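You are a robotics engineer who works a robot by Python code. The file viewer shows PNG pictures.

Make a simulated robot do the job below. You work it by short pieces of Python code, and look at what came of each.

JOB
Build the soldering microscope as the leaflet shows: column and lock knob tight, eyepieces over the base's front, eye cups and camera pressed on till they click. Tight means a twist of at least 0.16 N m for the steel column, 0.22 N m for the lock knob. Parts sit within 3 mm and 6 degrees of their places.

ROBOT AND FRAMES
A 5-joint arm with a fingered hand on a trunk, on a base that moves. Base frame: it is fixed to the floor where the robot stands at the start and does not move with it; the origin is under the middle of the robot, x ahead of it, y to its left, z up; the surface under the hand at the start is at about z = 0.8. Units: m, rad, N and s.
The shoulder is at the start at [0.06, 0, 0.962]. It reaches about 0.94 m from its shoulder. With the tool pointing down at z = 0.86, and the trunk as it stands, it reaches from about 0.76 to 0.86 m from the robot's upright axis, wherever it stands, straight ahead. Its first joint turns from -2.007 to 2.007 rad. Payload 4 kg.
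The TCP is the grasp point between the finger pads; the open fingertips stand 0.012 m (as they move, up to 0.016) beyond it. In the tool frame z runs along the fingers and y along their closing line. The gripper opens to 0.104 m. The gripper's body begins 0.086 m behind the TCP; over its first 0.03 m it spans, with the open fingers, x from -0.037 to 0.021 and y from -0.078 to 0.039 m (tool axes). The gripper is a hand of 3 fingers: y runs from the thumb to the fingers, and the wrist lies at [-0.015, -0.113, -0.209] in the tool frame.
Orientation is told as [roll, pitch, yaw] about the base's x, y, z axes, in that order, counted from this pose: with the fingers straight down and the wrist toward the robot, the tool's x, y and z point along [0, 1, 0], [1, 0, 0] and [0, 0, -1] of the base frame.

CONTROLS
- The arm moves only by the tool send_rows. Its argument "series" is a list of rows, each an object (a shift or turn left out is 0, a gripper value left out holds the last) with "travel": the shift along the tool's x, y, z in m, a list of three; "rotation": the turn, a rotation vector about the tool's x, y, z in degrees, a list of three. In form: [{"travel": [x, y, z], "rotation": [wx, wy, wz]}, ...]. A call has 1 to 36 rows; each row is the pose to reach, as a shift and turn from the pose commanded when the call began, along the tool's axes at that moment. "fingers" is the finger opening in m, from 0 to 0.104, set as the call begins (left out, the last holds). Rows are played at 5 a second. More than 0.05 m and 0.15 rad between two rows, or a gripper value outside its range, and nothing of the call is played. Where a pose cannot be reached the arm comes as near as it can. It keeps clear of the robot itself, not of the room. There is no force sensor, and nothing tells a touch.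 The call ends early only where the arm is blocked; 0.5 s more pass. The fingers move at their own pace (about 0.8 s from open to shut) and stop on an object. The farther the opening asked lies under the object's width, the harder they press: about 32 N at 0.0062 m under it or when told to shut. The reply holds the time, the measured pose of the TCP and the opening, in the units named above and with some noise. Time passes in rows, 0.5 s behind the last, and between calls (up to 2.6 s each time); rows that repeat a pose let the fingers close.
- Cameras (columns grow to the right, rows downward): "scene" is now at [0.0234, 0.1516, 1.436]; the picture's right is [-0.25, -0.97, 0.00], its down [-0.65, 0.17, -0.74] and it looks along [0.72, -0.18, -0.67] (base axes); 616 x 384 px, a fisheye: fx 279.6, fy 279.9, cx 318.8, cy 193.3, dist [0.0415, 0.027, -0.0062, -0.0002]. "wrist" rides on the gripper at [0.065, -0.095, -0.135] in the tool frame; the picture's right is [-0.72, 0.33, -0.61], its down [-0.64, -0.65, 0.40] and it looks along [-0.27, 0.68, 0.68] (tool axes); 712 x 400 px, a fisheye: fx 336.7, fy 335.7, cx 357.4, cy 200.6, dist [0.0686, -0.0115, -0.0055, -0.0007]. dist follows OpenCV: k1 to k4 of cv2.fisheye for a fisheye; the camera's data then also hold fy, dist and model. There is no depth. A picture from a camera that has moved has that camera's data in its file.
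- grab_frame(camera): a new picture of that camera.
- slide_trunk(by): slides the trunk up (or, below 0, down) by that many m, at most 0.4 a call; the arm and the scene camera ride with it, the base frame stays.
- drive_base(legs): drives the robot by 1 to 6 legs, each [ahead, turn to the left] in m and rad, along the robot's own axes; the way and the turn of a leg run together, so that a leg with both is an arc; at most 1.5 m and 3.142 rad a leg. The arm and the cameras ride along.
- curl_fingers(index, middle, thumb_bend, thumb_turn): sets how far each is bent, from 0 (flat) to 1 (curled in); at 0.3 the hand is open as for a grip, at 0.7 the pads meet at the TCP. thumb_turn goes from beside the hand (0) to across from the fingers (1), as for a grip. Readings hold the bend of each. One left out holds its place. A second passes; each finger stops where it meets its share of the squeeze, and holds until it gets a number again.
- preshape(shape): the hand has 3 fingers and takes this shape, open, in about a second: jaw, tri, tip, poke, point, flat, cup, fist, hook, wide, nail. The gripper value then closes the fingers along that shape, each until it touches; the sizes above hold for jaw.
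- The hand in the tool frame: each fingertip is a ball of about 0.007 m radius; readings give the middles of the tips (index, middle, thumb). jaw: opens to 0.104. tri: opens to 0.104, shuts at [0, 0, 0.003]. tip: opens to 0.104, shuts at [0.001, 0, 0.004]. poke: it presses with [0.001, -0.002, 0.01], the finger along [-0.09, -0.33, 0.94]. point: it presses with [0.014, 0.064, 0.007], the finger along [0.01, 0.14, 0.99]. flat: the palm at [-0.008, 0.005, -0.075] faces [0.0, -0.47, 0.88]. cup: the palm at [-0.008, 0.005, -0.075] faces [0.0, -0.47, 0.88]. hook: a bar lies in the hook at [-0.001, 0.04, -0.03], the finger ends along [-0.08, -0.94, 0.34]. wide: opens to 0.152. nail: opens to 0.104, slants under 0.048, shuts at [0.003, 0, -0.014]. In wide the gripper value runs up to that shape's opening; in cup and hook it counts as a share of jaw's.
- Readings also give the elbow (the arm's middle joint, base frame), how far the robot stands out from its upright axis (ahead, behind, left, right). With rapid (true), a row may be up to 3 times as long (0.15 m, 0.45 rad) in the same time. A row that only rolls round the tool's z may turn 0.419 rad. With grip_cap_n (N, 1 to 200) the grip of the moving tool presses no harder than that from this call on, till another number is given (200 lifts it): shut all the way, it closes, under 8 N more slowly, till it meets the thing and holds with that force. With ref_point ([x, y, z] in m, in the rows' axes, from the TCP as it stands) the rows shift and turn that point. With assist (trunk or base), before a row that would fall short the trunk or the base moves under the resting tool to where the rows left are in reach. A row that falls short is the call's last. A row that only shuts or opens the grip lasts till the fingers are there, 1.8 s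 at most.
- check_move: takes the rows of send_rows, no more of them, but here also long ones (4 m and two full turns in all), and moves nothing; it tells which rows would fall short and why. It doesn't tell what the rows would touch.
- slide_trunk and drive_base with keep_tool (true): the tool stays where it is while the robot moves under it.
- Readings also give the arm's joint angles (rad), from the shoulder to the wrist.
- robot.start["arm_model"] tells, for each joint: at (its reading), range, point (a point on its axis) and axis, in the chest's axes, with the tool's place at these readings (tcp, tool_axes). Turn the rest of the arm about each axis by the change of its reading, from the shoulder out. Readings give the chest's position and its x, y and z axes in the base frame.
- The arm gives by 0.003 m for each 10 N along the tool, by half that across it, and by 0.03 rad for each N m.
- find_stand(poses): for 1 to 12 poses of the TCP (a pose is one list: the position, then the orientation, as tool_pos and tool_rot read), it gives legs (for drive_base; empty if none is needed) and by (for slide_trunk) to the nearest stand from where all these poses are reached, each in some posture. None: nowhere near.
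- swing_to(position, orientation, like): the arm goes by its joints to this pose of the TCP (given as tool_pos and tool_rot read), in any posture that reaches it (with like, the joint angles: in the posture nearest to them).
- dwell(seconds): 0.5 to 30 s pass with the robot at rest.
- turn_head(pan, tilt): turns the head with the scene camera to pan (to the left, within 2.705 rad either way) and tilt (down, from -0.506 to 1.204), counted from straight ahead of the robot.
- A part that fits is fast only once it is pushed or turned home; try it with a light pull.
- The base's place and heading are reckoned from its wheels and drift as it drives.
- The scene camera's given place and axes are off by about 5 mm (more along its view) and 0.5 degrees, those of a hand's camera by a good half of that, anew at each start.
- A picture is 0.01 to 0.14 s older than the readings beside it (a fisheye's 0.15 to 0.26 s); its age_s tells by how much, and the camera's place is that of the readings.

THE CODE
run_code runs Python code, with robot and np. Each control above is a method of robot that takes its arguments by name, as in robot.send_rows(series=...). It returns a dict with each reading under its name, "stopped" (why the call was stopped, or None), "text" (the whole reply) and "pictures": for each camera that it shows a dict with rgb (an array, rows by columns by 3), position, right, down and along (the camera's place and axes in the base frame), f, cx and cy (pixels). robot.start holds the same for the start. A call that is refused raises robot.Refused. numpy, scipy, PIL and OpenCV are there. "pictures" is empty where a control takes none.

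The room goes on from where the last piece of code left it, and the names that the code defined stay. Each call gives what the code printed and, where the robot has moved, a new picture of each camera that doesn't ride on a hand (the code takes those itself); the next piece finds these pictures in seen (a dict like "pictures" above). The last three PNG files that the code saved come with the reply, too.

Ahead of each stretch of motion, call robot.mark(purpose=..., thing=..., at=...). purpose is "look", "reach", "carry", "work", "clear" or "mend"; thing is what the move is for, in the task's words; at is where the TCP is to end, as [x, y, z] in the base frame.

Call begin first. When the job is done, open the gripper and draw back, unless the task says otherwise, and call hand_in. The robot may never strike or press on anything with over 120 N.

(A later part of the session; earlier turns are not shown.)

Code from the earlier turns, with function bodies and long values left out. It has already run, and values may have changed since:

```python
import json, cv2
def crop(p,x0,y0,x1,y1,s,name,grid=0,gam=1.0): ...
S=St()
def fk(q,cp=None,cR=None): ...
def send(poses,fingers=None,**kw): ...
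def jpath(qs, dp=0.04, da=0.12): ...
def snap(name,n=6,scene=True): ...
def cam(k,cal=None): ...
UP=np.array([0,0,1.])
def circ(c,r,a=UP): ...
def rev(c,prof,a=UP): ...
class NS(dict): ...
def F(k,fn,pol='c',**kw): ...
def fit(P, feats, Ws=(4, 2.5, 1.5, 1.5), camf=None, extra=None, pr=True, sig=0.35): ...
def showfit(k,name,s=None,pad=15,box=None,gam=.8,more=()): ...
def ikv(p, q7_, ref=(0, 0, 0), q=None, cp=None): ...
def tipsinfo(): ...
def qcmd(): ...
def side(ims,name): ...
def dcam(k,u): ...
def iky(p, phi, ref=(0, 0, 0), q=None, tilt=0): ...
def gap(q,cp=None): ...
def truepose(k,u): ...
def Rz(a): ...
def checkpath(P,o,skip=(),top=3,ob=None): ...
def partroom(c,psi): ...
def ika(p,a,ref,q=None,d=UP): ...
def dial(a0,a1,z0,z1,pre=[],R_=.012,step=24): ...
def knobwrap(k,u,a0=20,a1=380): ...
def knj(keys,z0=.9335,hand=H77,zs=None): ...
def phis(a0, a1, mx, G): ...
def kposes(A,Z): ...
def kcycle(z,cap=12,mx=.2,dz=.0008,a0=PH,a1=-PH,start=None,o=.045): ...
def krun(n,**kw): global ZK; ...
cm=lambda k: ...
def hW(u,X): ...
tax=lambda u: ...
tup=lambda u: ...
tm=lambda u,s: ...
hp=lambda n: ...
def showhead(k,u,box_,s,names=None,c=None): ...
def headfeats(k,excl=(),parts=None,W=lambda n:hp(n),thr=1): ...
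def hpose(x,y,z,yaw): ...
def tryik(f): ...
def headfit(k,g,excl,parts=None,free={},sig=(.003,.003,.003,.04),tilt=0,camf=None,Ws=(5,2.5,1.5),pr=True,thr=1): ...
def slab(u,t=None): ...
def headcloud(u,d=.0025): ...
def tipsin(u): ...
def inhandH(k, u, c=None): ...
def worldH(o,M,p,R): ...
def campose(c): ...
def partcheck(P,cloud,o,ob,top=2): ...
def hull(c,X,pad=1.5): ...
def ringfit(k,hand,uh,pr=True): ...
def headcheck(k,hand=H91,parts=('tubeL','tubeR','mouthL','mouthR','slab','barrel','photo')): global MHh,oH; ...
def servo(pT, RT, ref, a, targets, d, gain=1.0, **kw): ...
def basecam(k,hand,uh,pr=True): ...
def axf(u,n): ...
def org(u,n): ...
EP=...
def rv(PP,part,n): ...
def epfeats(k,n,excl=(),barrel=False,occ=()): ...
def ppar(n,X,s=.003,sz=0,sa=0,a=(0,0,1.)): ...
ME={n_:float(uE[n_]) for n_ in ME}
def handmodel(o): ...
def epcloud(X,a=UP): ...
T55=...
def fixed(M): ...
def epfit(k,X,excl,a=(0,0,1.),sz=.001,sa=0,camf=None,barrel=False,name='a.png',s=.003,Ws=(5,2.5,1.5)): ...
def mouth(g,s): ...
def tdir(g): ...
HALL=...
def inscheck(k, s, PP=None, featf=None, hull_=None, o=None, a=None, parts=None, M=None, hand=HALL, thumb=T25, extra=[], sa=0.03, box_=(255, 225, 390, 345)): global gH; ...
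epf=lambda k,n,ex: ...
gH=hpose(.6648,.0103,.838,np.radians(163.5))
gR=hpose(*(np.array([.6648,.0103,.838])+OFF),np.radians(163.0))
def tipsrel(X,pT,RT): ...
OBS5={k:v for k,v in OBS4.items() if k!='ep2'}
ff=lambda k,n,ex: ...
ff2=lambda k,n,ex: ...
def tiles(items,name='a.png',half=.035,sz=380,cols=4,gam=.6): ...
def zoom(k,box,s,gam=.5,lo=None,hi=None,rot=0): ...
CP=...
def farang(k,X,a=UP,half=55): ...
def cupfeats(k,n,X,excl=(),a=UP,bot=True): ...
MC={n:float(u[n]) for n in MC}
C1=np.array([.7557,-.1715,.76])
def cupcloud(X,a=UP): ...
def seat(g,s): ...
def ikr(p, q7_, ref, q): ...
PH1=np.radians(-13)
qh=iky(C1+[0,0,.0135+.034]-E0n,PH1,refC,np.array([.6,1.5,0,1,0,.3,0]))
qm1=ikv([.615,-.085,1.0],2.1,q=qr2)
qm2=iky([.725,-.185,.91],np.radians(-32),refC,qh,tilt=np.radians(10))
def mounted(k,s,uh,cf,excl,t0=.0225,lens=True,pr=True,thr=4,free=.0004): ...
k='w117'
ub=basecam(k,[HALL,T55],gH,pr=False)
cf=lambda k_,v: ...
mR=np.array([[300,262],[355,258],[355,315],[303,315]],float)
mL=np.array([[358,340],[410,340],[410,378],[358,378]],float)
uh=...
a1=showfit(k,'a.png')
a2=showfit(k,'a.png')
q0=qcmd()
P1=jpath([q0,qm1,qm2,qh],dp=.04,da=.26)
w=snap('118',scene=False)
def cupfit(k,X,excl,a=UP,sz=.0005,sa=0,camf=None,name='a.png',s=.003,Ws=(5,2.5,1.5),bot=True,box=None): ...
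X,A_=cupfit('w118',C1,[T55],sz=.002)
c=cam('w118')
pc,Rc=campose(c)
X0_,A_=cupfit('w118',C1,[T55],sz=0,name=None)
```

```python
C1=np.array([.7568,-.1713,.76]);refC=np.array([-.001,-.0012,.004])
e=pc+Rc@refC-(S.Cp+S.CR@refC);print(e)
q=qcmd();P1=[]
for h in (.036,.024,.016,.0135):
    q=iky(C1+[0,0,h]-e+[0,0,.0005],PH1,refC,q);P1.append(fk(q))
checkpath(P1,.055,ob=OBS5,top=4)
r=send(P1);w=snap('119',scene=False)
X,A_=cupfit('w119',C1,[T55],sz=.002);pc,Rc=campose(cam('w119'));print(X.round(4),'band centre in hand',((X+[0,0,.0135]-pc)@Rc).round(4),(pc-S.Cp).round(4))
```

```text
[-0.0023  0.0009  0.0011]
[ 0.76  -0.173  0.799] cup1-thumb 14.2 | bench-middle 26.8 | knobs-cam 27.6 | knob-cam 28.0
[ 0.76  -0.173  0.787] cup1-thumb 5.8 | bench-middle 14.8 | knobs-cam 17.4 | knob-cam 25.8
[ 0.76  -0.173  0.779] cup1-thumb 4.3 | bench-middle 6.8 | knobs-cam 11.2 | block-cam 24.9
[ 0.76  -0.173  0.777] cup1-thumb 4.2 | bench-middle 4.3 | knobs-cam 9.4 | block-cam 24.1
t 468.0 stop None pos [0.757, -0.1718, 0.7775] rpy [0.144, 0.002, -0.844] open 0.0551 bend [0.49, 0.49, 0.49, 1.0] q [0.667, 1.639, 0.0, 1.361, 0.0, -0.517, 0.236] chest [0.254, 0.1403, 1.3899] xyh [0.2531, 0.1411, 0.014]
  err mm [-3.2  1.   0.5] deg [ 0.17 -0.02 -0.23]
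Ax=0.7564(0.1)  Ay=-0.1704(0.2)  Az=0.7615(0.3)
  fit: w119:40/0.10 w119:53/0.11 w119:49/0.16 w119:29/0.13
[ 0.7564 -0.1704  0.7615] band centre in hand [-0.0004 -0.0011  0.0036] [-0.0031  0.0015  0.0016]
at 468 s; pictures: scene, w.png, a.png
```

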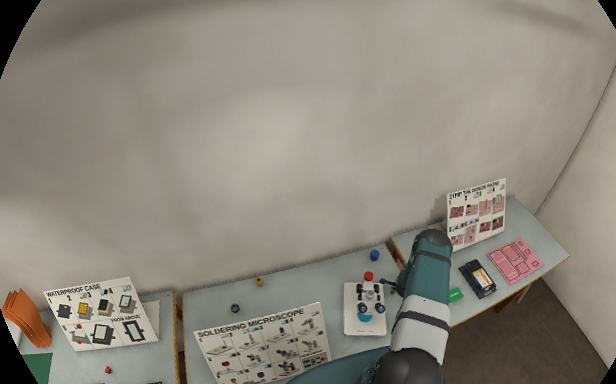

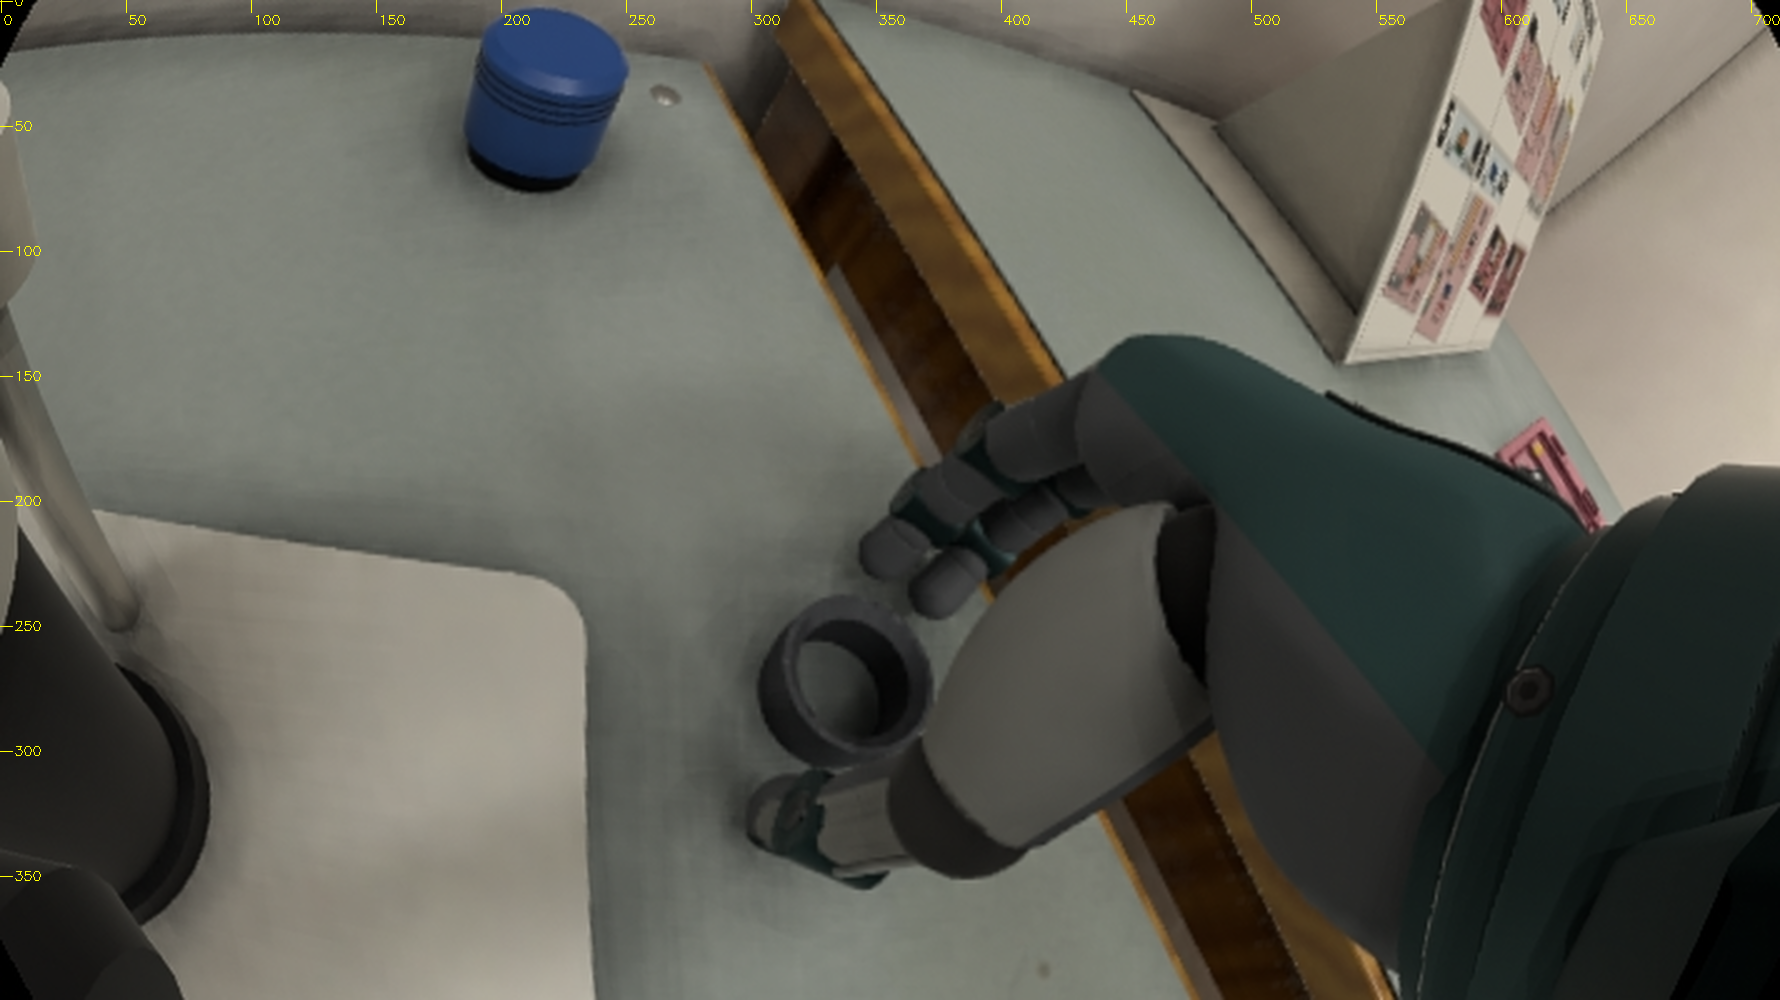

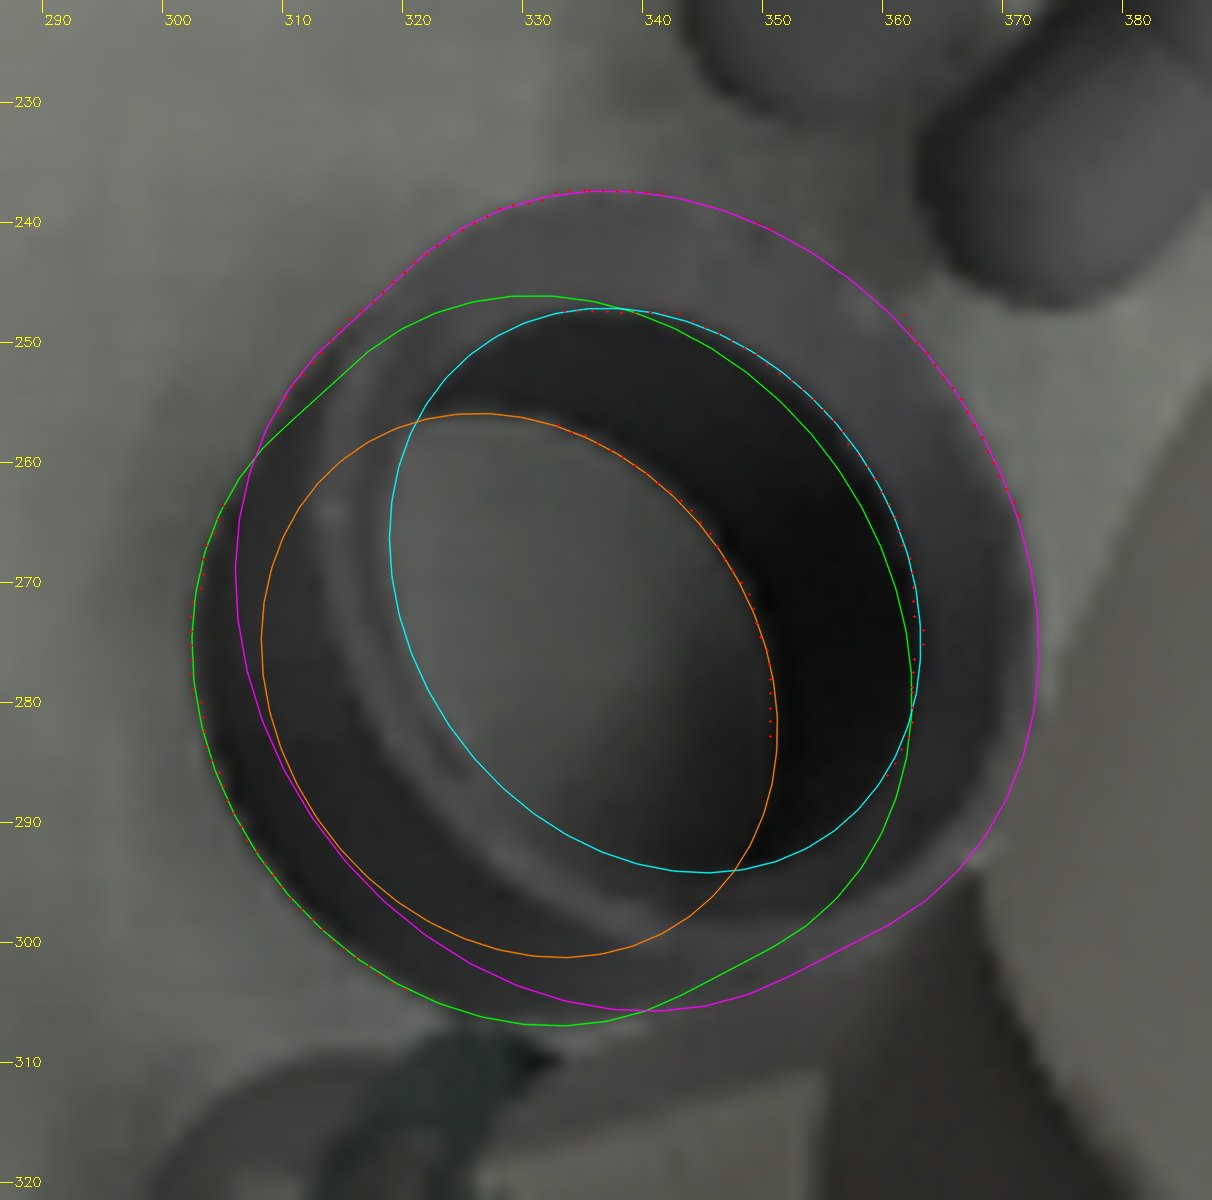

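```python
r=send([(S.Cp,S.CR)]*3,fingers=0,grip_cap_n=6);w=snap('120',scene=False);tipsinfo();crop(w,280,210,400,330,9,'a.png',10)
```

```text
t 469.8 stop None pos [0.7569, -0.1718, 0.7776] rpy [0.144, 0.002, -0.844] open 0.0293 bend [0.59, 0.61, 0.57, 1.0] q [0.668, 1.639, 0.0, 1.361, 0.0, -0.517, 0.236] chest [0.254, 0.1403, 1.3899] xyh [0.2531, 0.1411, 0.014]
  err mm [-3.3  1.   0.6] deg [ 0.17 -0.02 -0.23]
t 469.8 bend [0.59, 0.61, 0.57, 1.0] open 0.0293 tips [[0.0049, 0.0214, 0.004], [-0.0105, 0.0185, 0.004], [-0.0004, -0.0261, 0.0037]] h [ 0.0147  0.0124 -0.0231] v [ 0.0161  0.0143 -0.0128]
at 470 s; pictures: scene, w.png, a.png
```

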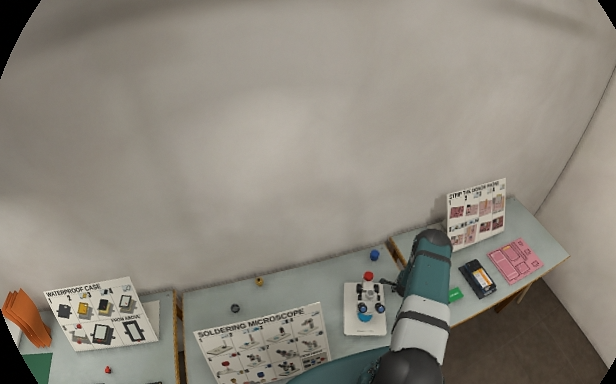

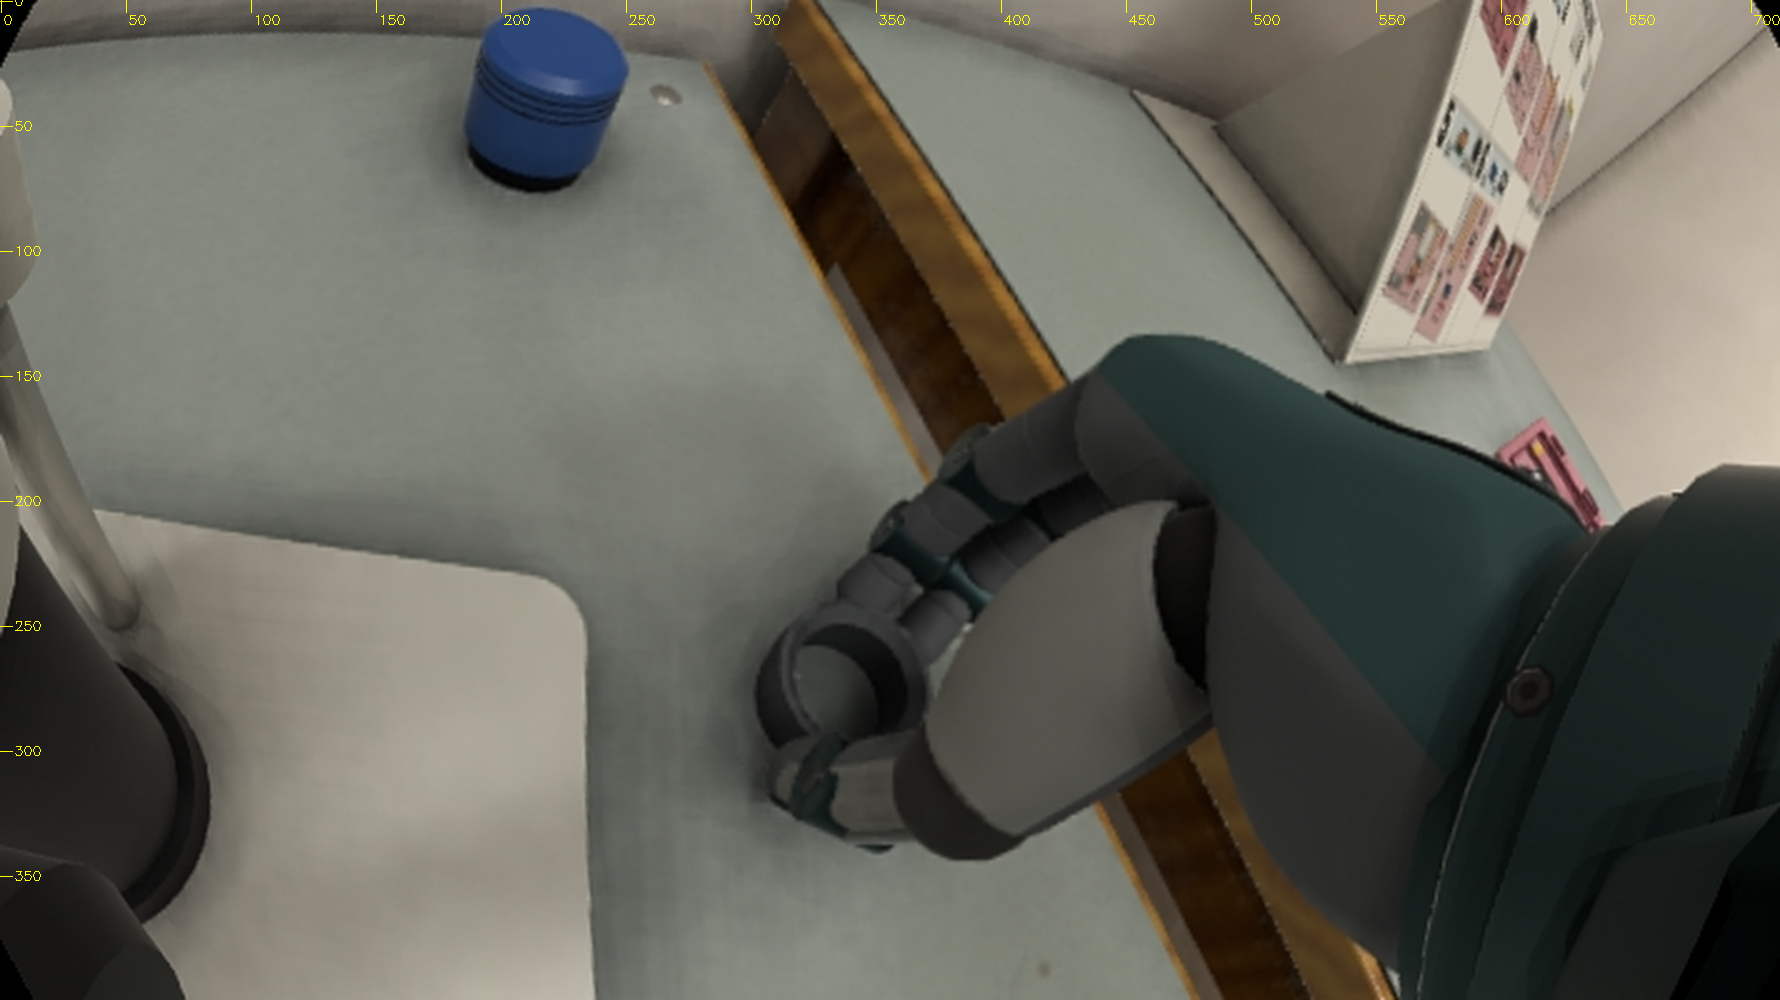

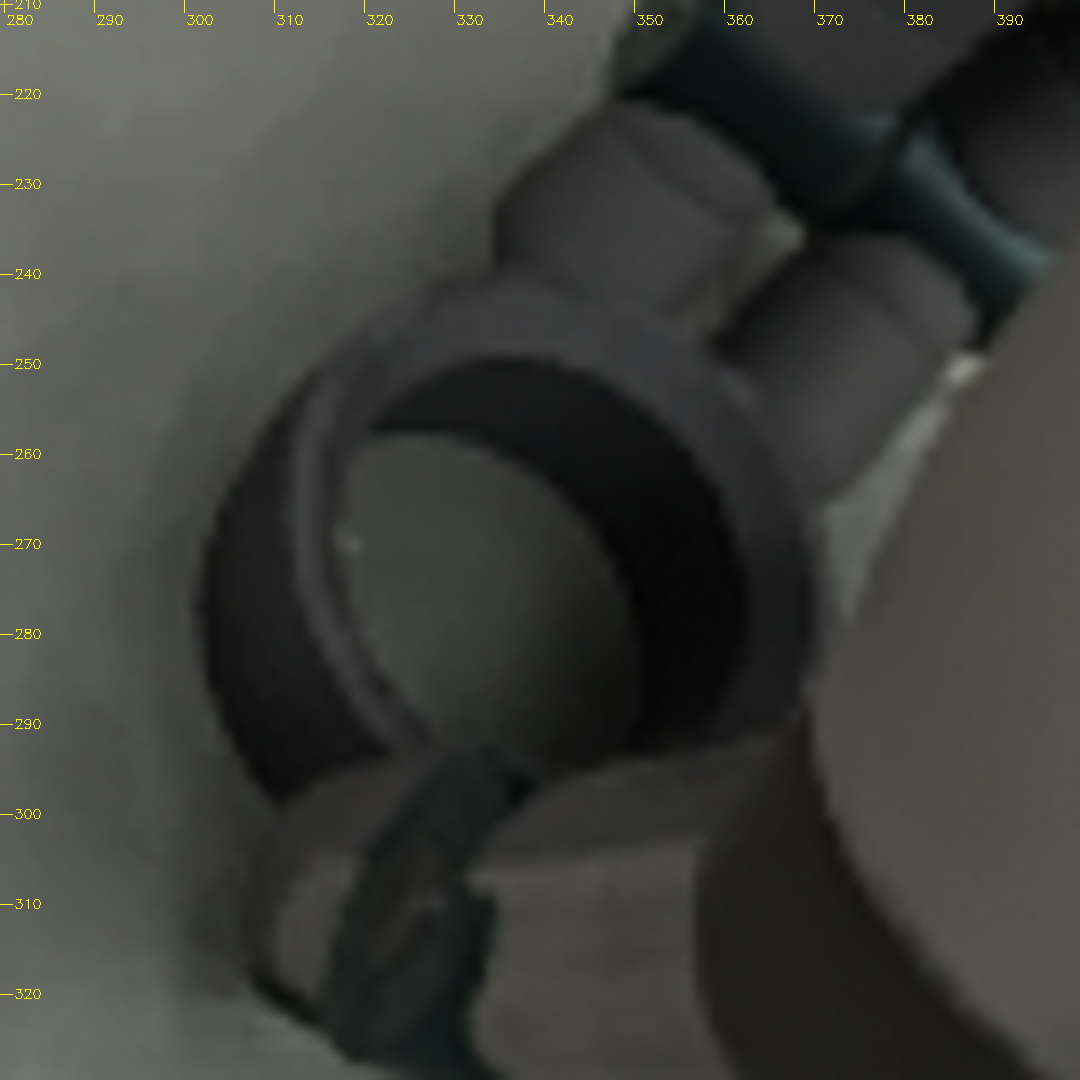

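```python
robot.mark(purpose='carry',thing='eye cup 1',at=[float(x) for x in seat(gH,-1)-tdir(gH)*.0175])
q=qcmd();X0=S.Cp+S.CR@refC;P1=[]
for h in (.003,.012,.026,.04):
    q=iky(X0+np.array([.05,-.1,1])*h,PH1,refC,q);P1.append(fk(q))
r=send(P1,grip_cap_n=9);w=snap('121',scene=False);tipsinfo()
TC=np.array([[305,305],[310,296],[322,291],[333,290],[340,293],[360,289],[367,284],[369,270],[377,250],[420,215],[440,345],[330,345],[305,320]],float)
pc,Rc=campose(cam('w121'));aC=np.array([-.143,0,.99]);oC=refC+aC*.0135
X,A_=cupfit('w121',pc+Rc@oC,[TC],a=-(Rc@aC),sz=.002,sa=.06);oC=(X-pc)@Rc;aC=-A_@Rc;print(oC.round(4),aC.round(3))
```

```text
t 471.1 stop None pos [0.7602, -0.1764, 0.8149] rpy [0.141, -0.001, -0.844] open 0.0297 bend [0.6, 0.61, 0.56, 1.0] q [0.672, 1.529, 0.0, 1.471, 0.0, -0.517, 0.232] chest [0.254, 0.1403, 1.3899] xyh [0.2531, 0.1411, 0.014]
  err mm [-2.   0.4 -2.1] deg [-0.08  0.01  0.01]
t 471.1 bend [0.6, 0.61, 0.56, 1.0] open 0.0297 tips [[0.0067, 0.0198, 0.0036], [-0.0105, 0.0185, 0.004], [-0.0004, -0.0261, 0.0037]] h [ 0.0136  0.0124 -0.0231] v [ 0.0148  0.0143 -0.0128]
Ax=0.7568(0.1)  Ay=-0.1753(0.3)  Az=0.7995(0.4)  Aa=-0.0051(8.7)  Ab=-0.0076(7.7)
  fit: w121:29/0.12 w121:42/0.11 w121:49/0.11 w121:29/0.12
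[-0.0019 -0.0032  0.016 ] [-0.134 -0.002  0.991]
at 471 s; pictures: scene, w.png, a.png
```

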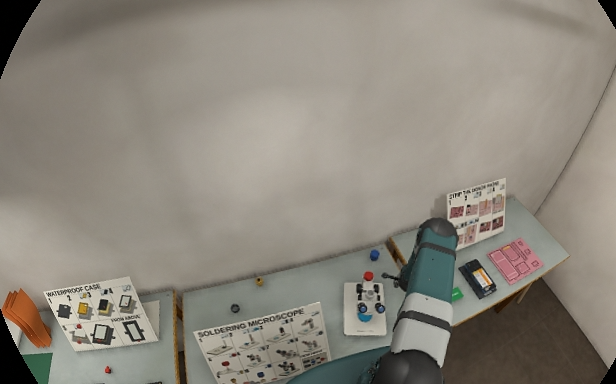

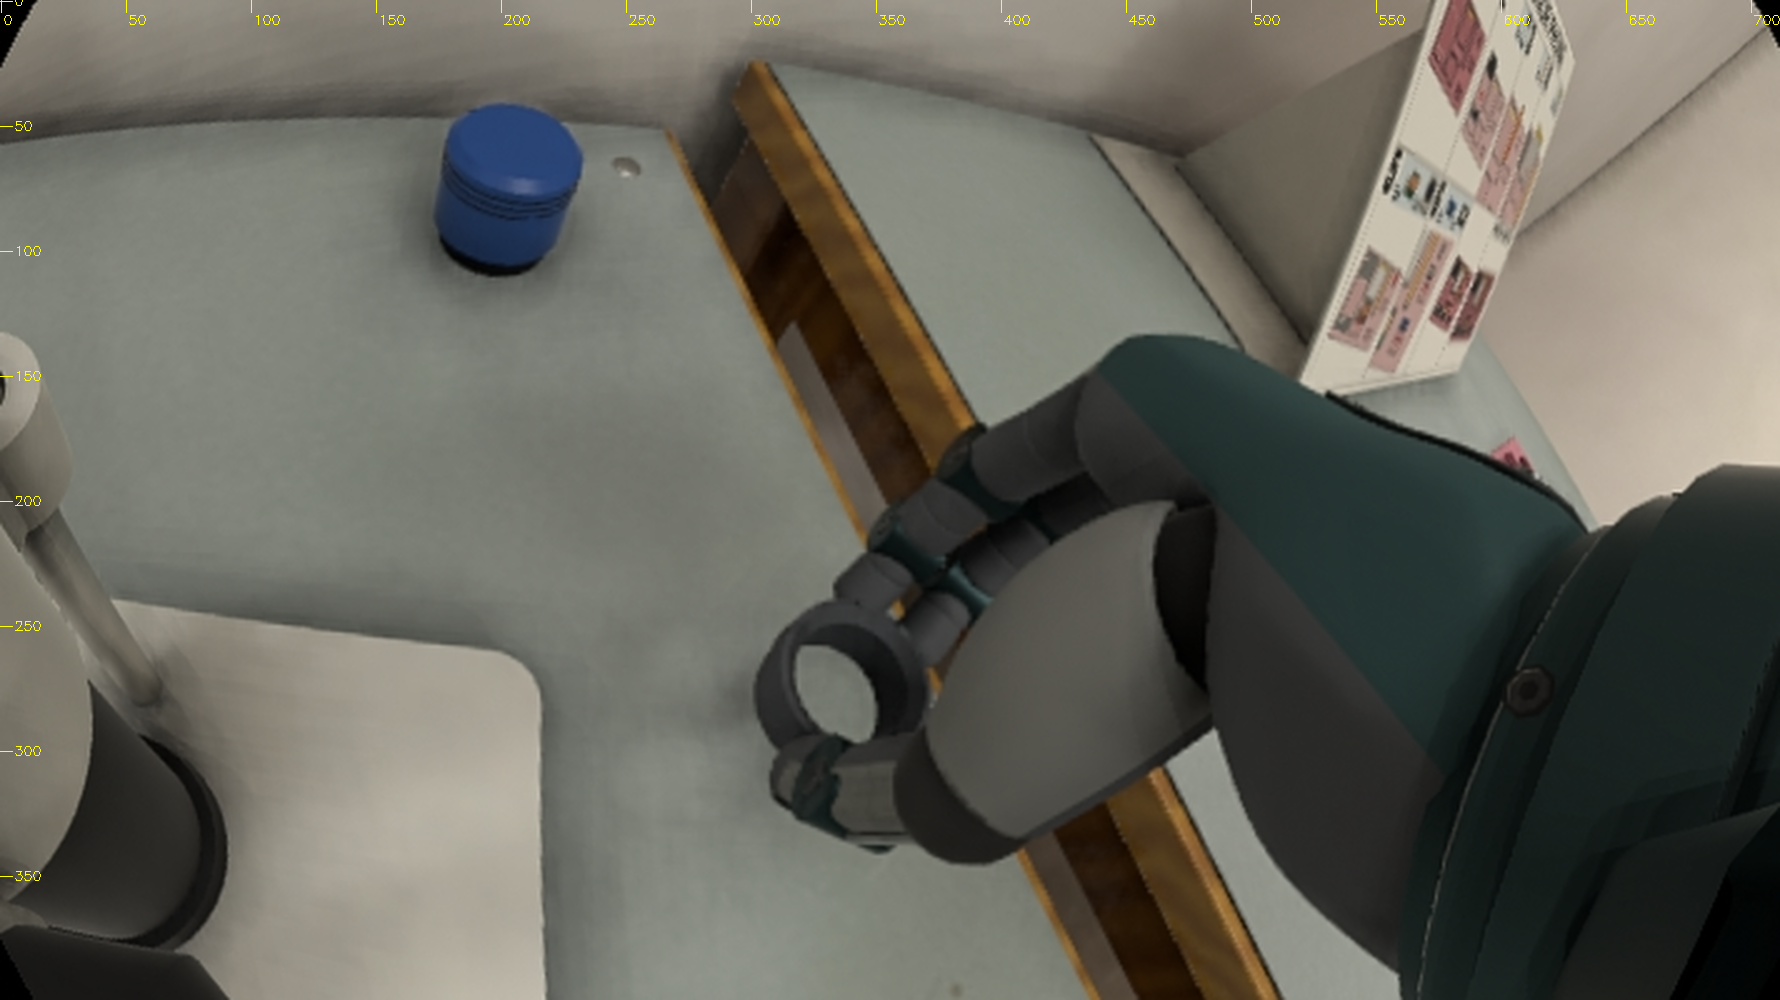

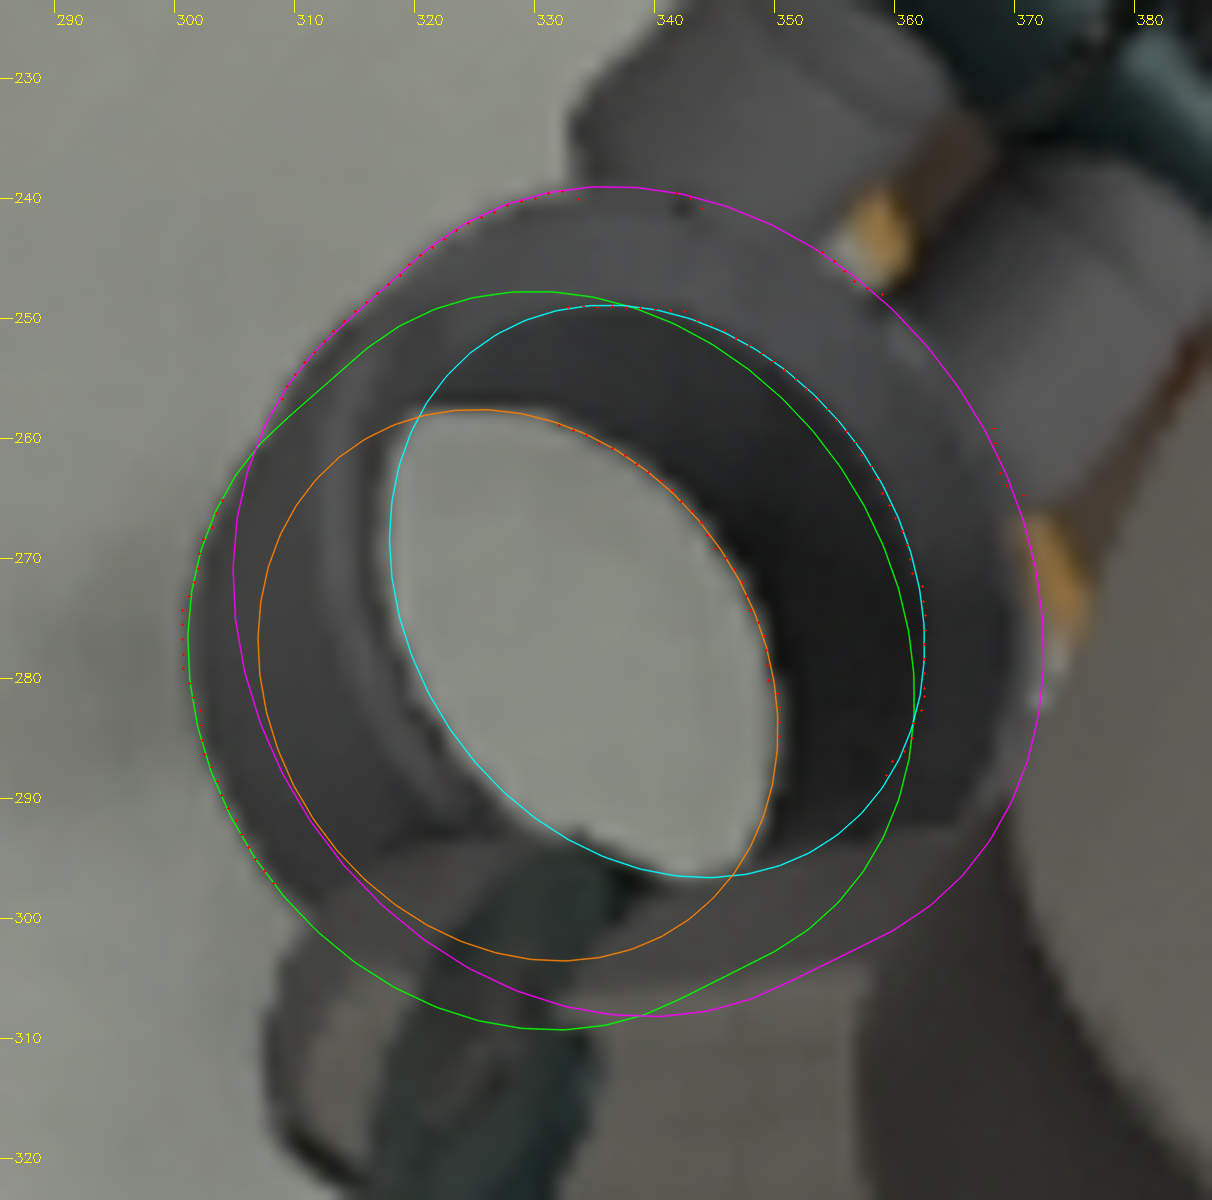

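```python
OBS5.pop('cup1',None)
d=tdir(gR);st=mouth(gR,-1)-d*.0185
q0=qcmd();E0l=np.array([-.003,.002,0])
qf=ika(st-d*.017-E0l,aC,oC,np.array([.3,1,0,2.3,0,-.2,-2.8]),d)
qe=ika(st-d*.045-E0l,aC,oC,qf,d)
qa=iky([.745,-.185,.90],np.radians(-2),refC,q0,tilt=np.radians(8))
qb=ikv([.68,-.10,1.005],-1.0,q=qa)
qc=ikv([.615,.0,1.035],-2.1,q=qb)
for q in (qa,qb,qc,qe,qf): print(q.round(3),fk(q)[0].round(3),gap(q))
P1=jpath([q0,qa,qb,qc,qe,qf],dp=.038,da=.25);print(len(P1))
partcheck(P1,cupcloud(oC,-aC),.035,OBS5,top=3)
```

```text
[ 0.688  1.252  0.     1.637  0.    -0.254  0.01 ] [ 0.747 -0.185  0.904] joint [ 0.6722 -0.1453  1.1266] fore 0.3555 neck 0.3555
[ 0.547  0.96   0.     1.789  0.     0.392 -1.   ] [ 0.68  -0.1    1.005] joint [ 0.7183 -0.0976  1.2403] fore 0.3685 neck 0.3323
[ 0.338  0.724  0.     2.317  0.     0.101 -2.1  ] [ 0.615 -0.     1.035] joint [0.6225 0.0375 1.2703] fore 0.2942 neck 0.2388
[ 0.194  0.786  0.     2.458  0.    -0.053 -2.812] [0.589 0.065 1.01 ] joint [0.5772 0.0933 1.2466] fore 0.2575 neck 0.2014
[ 0.201  0.87   0.     2.377  0.    -0.055 -2.819] [0.605 0.06  0.987] joint [0.5925 0.0885 1.2237] fore 0.2353 neck 0.1809
18
[ 0.762 -0.182  0.835] part: base 65.1 knobs 114.9 collar 121.0 low 0.819 | hand: knob-cam 53.5 | bench-middle 62.2 | knobs-cam 65.4
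[ 0.757 -0.187  0.872] part: base 96.6 knobs 111.9 collar 124.1 low 0.855 | hand: knob-cam 88.2 | knobs-thumb 96.2 | bench-middle 98.8
[ 0.745 -0.184  0.908] part: knobs 107.9 collar 122.5 knob 124.3 low 0.889 | hand: knobs-thumb 104.6 | knob-thumb 119.3 | collar-thumb 120.9
[ 0.725 -0.167  0.932] part: knobs 95.9 knob 112.2 collar 112.6 low 0.911 | hand: knobs-thumb 101.5 | hknobs-thumb 116.0 | knob-thumb 120.6
[ 0.707 -0.147  0.95 ] part: knobs 86.0 hknobs 98.0 knob 102.2 low 0.929 | hand: knobs-index 91.5 | hknobs-thumb 103.8 | knob-index 104.0
[ 0.693 -0.127  0.969] part: knobs 83.9 hknobs 85.1 slab 90.0 low 0.947 | hand: knobs-index 78.4 | knob-index 86.5 | hknobs-index 93.1
[ 0.682 -0.111  0.987] part: hknobs 81.5 slab 82.3 body 86.4 low 0.966 | hand: knob-index 77.3 | knobs-index 77.5 | hknobs-index 79.8
[ 0.68  -0.1    1.005] part: slab 84.1 hknobs 86.5 photo 87.9 low 0.984 | hand: photo-index 78.8 | body-index 79.0 | hknobs-index 79.7
[ 0.678 -0.088  1.019] part: slab 86.1 photo 86.2 epR 89.4 low 0.998 | hand: photo-index 72.6 | body-index 80.3 | hknobs-index 82.2
[ 0.666 -0.069  1.028] part: epR 76.7 tubes 80.5 photo 80.5 low 1.007 | hand: photo-index 64.9 | epR-index 71.5 | tubes-index 74.0
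[ 0.649 -0.047  1.034] part: epR 60.6 tubes 68.5 photo 74.8 low 1.013 | hand: epR-index 52.0 | tubes-index 60.1 | photo-middle 62.5
[ 0.631 -0.024  1.037] part: epR 47.3 tubes 61.3 photo 73.6 low 1.015 | hand: epR-index 40.1 | tubes-index 56.3 | epL-index 59.6
[ 0.617 -0.004  1.036] part: epR 41.3 tubes 60.4 epL 64.5 low 1.015 | hand: epR-index 40.0 | epL-middle 48.5 | tubes-middle 59.1
[0.611 0.013 1.032] part: epR 40.4 epL 49.3 tubes 61.2 low 1.010 | hand: epL-middle 37.4 | epR-index 43.1 | tubes-middle 58.1
[0.607 0.032 1.027] part: epL 37.9 epR 42.5 tubes 59.5 low 1.006 | hand: epL-middle 34.6 | epR-index 48.7 | tubes-middle 58.4
[0.601 0.051 1.021] part: epL 35.8 epR 46.2 tubes 59.7 low 0.999 | hand: epL-middle 38.6 | epR-index 57.3 | tubes-middle 62.6
[0.593 0.064 1.002] part: epL 28.4 epR 43.0 tubes 52.4 low 0.981 | hand: epL-thumb 34.6 | epR-thumb 56.5 | tubes-middle 57.5
[0.605 0.06  0.987] part: epL 9.5 epR 33.0 tubes 33.5 low 0.966 | hand: epL-middle 17.2 | tubes-middle 38.6 | epR-thumb 46.4
at 471 s; pictures: none, as the robot has not moved
```

```python
r=send(P1+[P1[-1]],rapid=True);w=snap('122',scene=False);tipsinfo();crop(w,150,170,450,400,5,'a.png',10)
```

```text
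t 475.3 stop None pos [0.6029, 0.0639, 0.9868] rpy [0.021, 0.594, 2.641] open 0.0261 bend [0.59, 0.6, 0.57, 1.0] q [0.19, 0.867, 0.0, 2.381, 0.0, -0.054, -2.808] chest [0.2537, 0.1406, 1.3899] xyh [0.2531, 0.1411, 0.014]
  err mm [-1.6  3.5 -0.4] deg [ 0.04  0.29 -0.18]
t 475.3 bend [0.59, 0.6, 0.57, 1.0] open 0.0261 tips [[0.0058, 0.0199, 0.0054], [-0.0105, 0.0185, 0.004], [0.0002, -0.0248, 0.0027]] h [ 0.0126  0.0124 -0.0214] v [ 0.0163  0.0143 -0.0128]
at 475 s; pictures: scene, w.png, a.png
```

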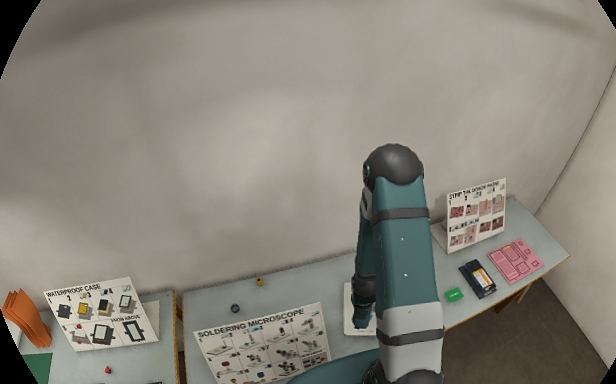

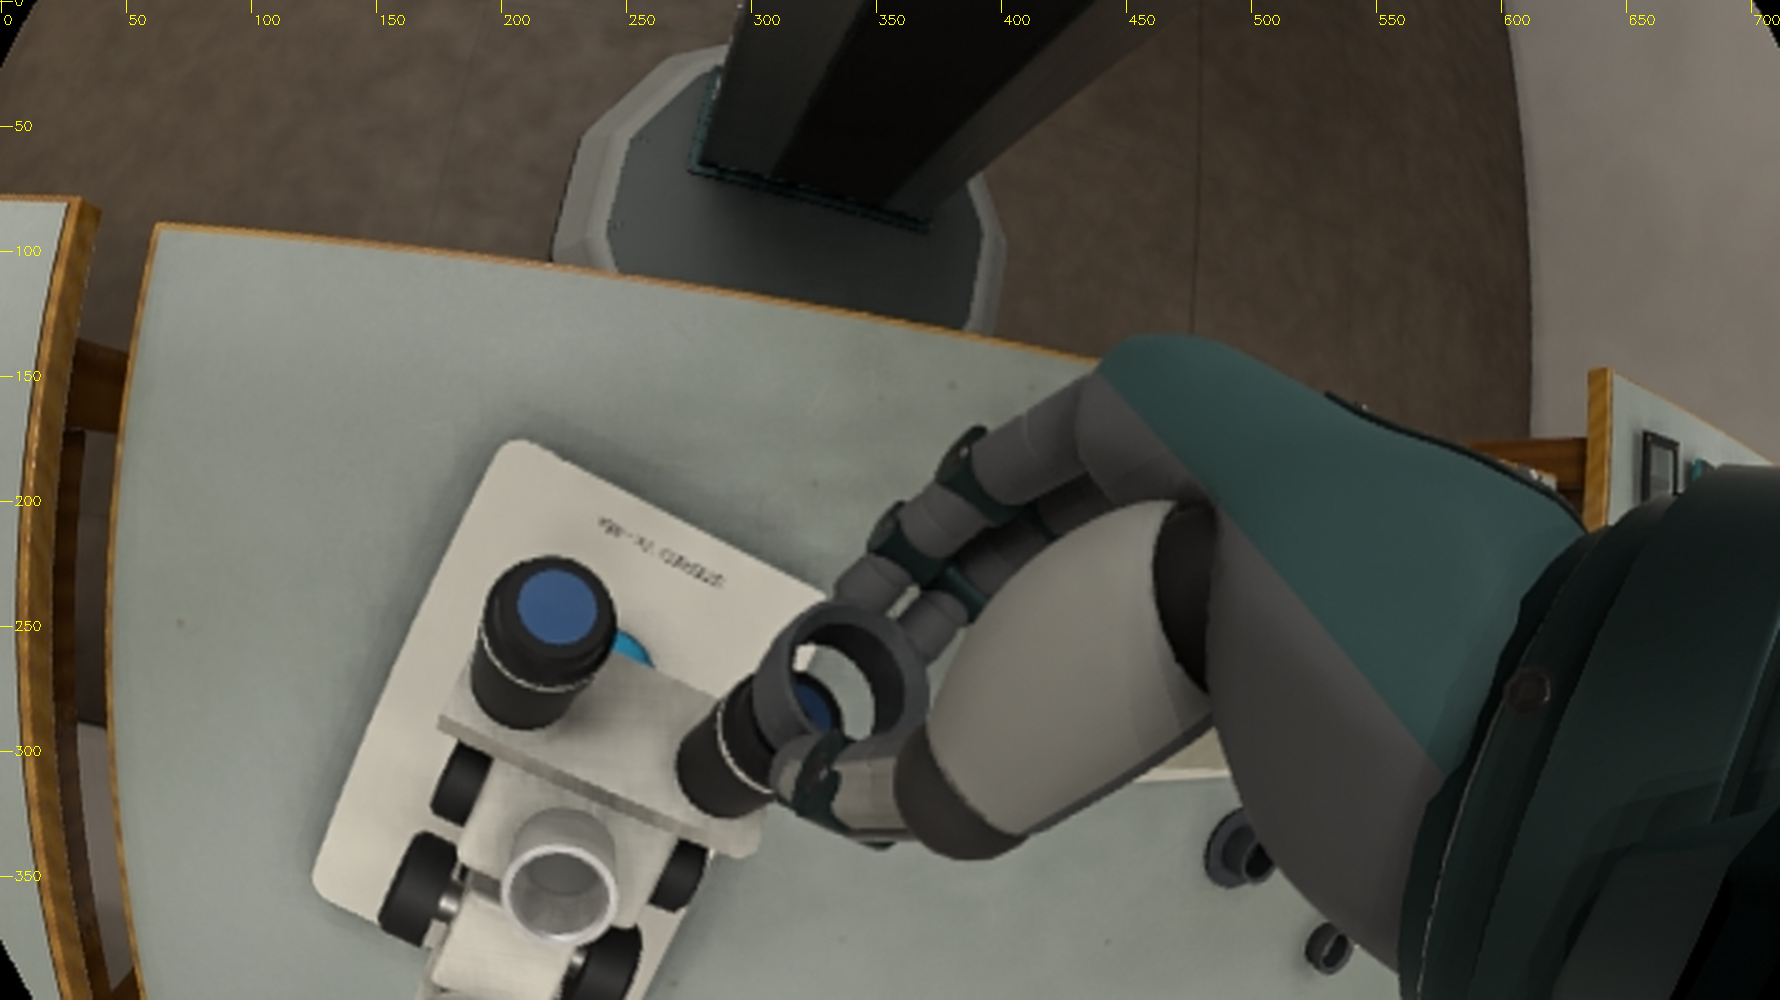

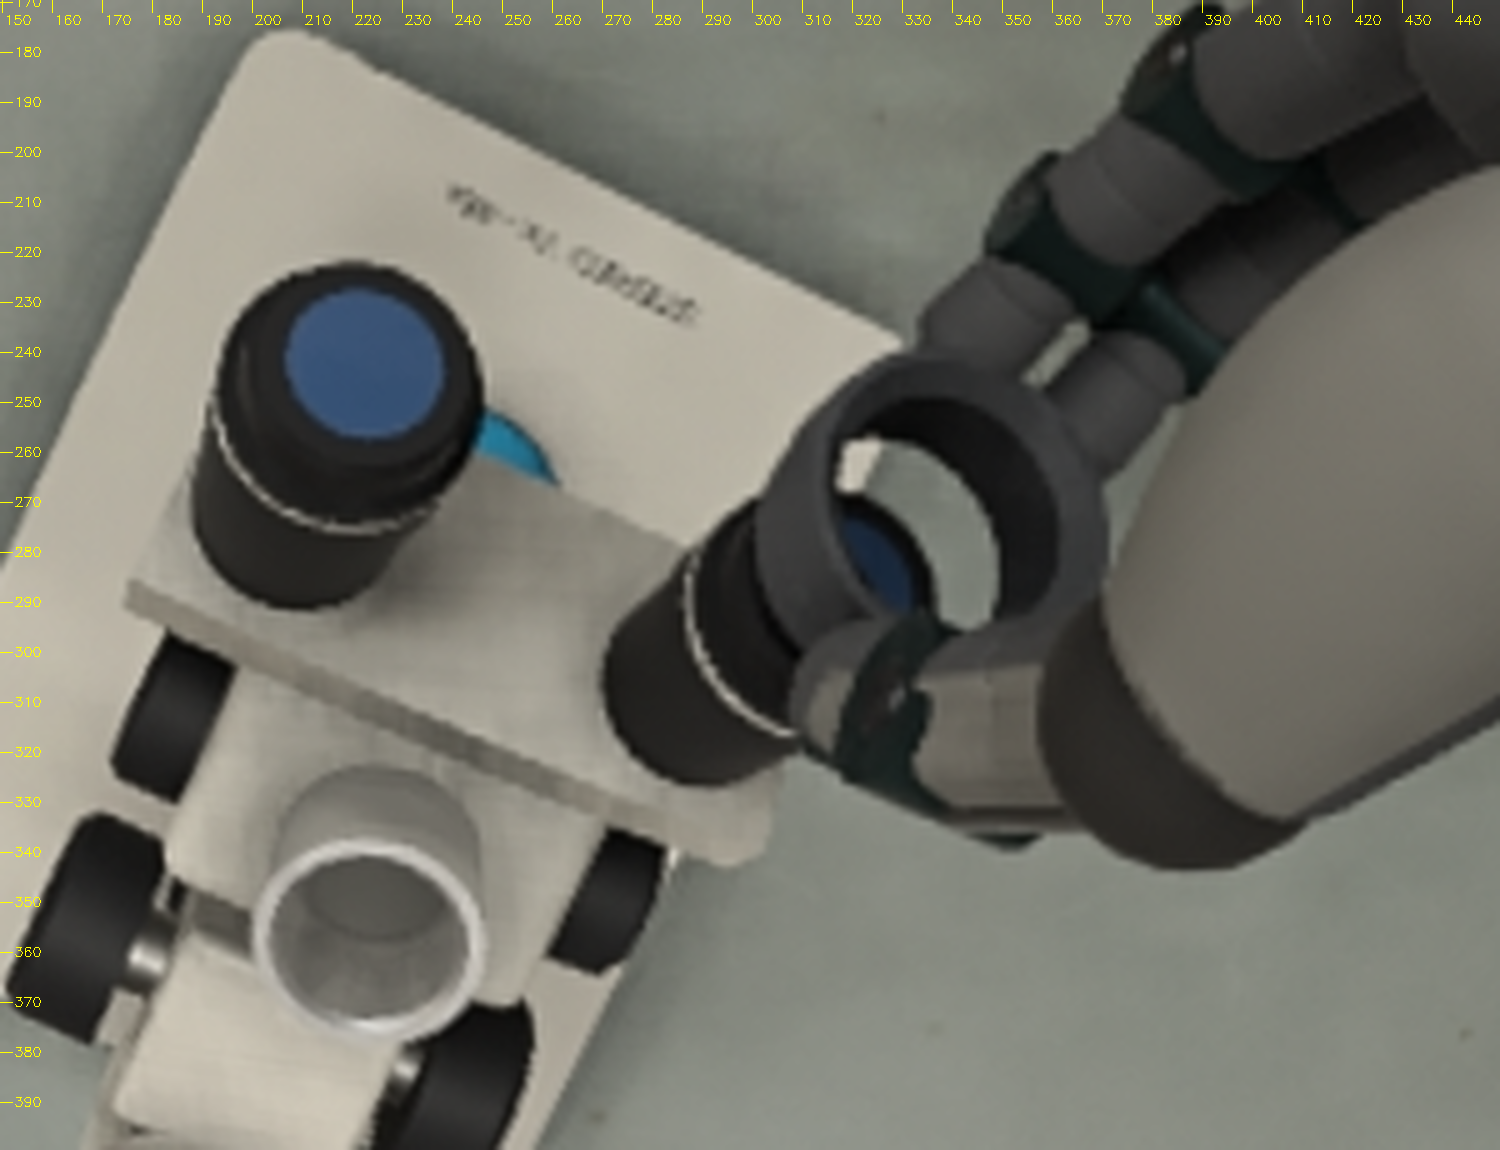

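```python
def cupfeats2(k,n,X,a,excl,inner=True):
    L,U=rv(CP,'low',n),rv(CP,'up',n);fa_=np.array(farang(k,X,a,40))
    ft=[F(k,L,'c',thr=4,excl=excl,occ=[U]),F(k,U,'d',thr=4,excl=excl,occ=[L]),F(k,rv(CP,'lip',n),'d',thr=2.5,excl=excl,ang=farang(k,X,a,70))]
    if inner: ft+=[F(k,rv(CP,'bot',n),'c',thr=4,excl=excl,ang=fa_,W=2),F(k,rv(CP,'lip',n),'c',thr=4,excl=excl,ang=fa_+180,W=2)]
    return ft
def cupcheck(k,s,o,a,thumb,cups=(),inner=True,dep=.0215,sa=.03,fitep=True):
    c=cam(k);pc,Rc=campose(c);ph=hull(c,cupcloud(pc+Rc@o,-(Rc@a)),2);d=tdir(gR)
    em=[hull(c,epcloud(mouth(gR,t)+d*dep,-d)[lambda_mask(t)],4) for t in(1,-1)]+[hull(c,cupcloud(mouth(gR,t)-d*.0185,-d),5) for t in cups]
    ub=basecam(k,[HALL,ph]+em,gH,pr=False);cf=lambda k_,v:dcam(k_,ub)
    uh=headfit(k,gH,[HALL,ph]+em,parts=('tubeL','tubeR','slab','photo','photoi','knobL','knobR'),tilt=.005,sig=(.001,.001,.001,.02),camf=cf);i1=showfit(k,'a.png',box=(150,200,410,400))
    m,d=mouth(uh,s),tdir(uh);side_=Rz(uh.hyaw)@[0,-1,0];up_=np.cross(d,side_);up_*=np.sign(up_[2]);B=np.array([side_,up_,d])
    st=m+d*(dep-ME['eZ1'])
    if fitep:
        ue=mounted(k,s,uh,cf,[thumb,cupmask(c,pc+Rc@o,-(Rc@a))],t0=dep);st=m+d*(ue.dep-ME['eZ1'])+side_*ue.ol+up_*ue.ou;i2=showfit(k,'a.png',box=(265,230,385,335))
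    pT,RT=truepose(k,ub);A0=-(RT@a);P=fixed(MC);P.update(ppar('A',pT+RT@o,.002,.002,sa,A0/A0[2]));u=fit(P,cupfeats2(k,'A',pT+RT@o,A0,[thumb],inner),Ws=(3,2,1.5),camf=cf)
    i3=showfit(k,'b.png',box=(265,230,385,335),more=[rev(st,[(0,.0157)],-d),rev(st,[(.006,.0132)],-d)])
    if fitep: side([i1,i2],'a.png')
    X,A_=org(u,'A'),-axf(u,'A');o,a=(X-pT)@RT,A_@RT
    print('in hand',o.round(4),a.round(3),'| cup foot off seat mm (left, up/back, in)',(B@(X-st)*1e3).round(1),'axis deg',np.degrees(B[:2]@A_).round(1),'head yaw %.1f'%np.degrees(uh.hyaw),'true-cmd',((pT+RT@o-S.Cp-S.CR@o)*1e3).round(1))
    return NS(dict(p=pT,R=RT,o=o,a=a,m=st,d=d,uh=uh,B=B,X=X,ub=ub))
def lambda_mask(t):
    X=epcloud(np.zeros(3),UP);return X[:,2]>.022
def cupmask(c,X,a):
    # the ring of the cup as a polygon with the see-through part cut out
    H=np.array(hull(c,cupcloud(X,a),2),float).reshape(-1,2);A=np.array(hull(c,circ(X+a*.001,.0125,a),0),np.float32).reshape(-1,2);B_=np.array(hull(c,circ(X+a*.0152,.0125,a),0),np.float32).reshape(-1,2)
    ar,I_=cv2.intersectConvexConvex(A,B_);I_=I_.reshape(-1,2).astype(float)
    if cv2.contourArea(H.astype(np.float32),True)*cv2.contourArea(I_.astype(np.float32),True)>0: I_=I_[::-1]
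    return np.vstack([H,H[:1],I_,I_[:1]])
I=cupcheck('w122',-1,oC,aC,TC)
```

```text
hx=0.6657(0.3)  hy=0.0094(0.2)  hz=0.8376(0.3)  hyaw=2.8567(1.5)  hta=-0.0018(2.6)  htb=-0.0011(2.8)
  fit: w122:52/0.14 w122:48/0.11 w122:56/0.25 w122:103/0.21 w122:55/0.42 w122:31/0.08 w122:34/0.08
dep=0.0215(0.6)  ol=-0.0001(0.2)  ou=-0.0001(0.3)
  fit: w122:24/0.18 w122:13/0.09 w122:17/0.14
Ax=0.6127(0.1)  Ay=0.0580(0.1)  Az=0.9749(0.4)  Aa=-0.6561(10.5)  Ab=0.2120(8.4)
  fit: w122:29/0.13 w122:42/0.18 w122:52/0.14 w122:31/0.10 w122:4/0.34
in hand [-0.0015 -0.0031  0.0165] [-0.122  0.     0.993] | cup foot off seat mm (left, up/back, in) [  0.4  -0.8 -17.1] axis deg [-0.9 -0.5] head yaw 163.7 true-cmd [-2.9  2.2 -0.3]
at 475 s; pictures: b.png, a.png
```

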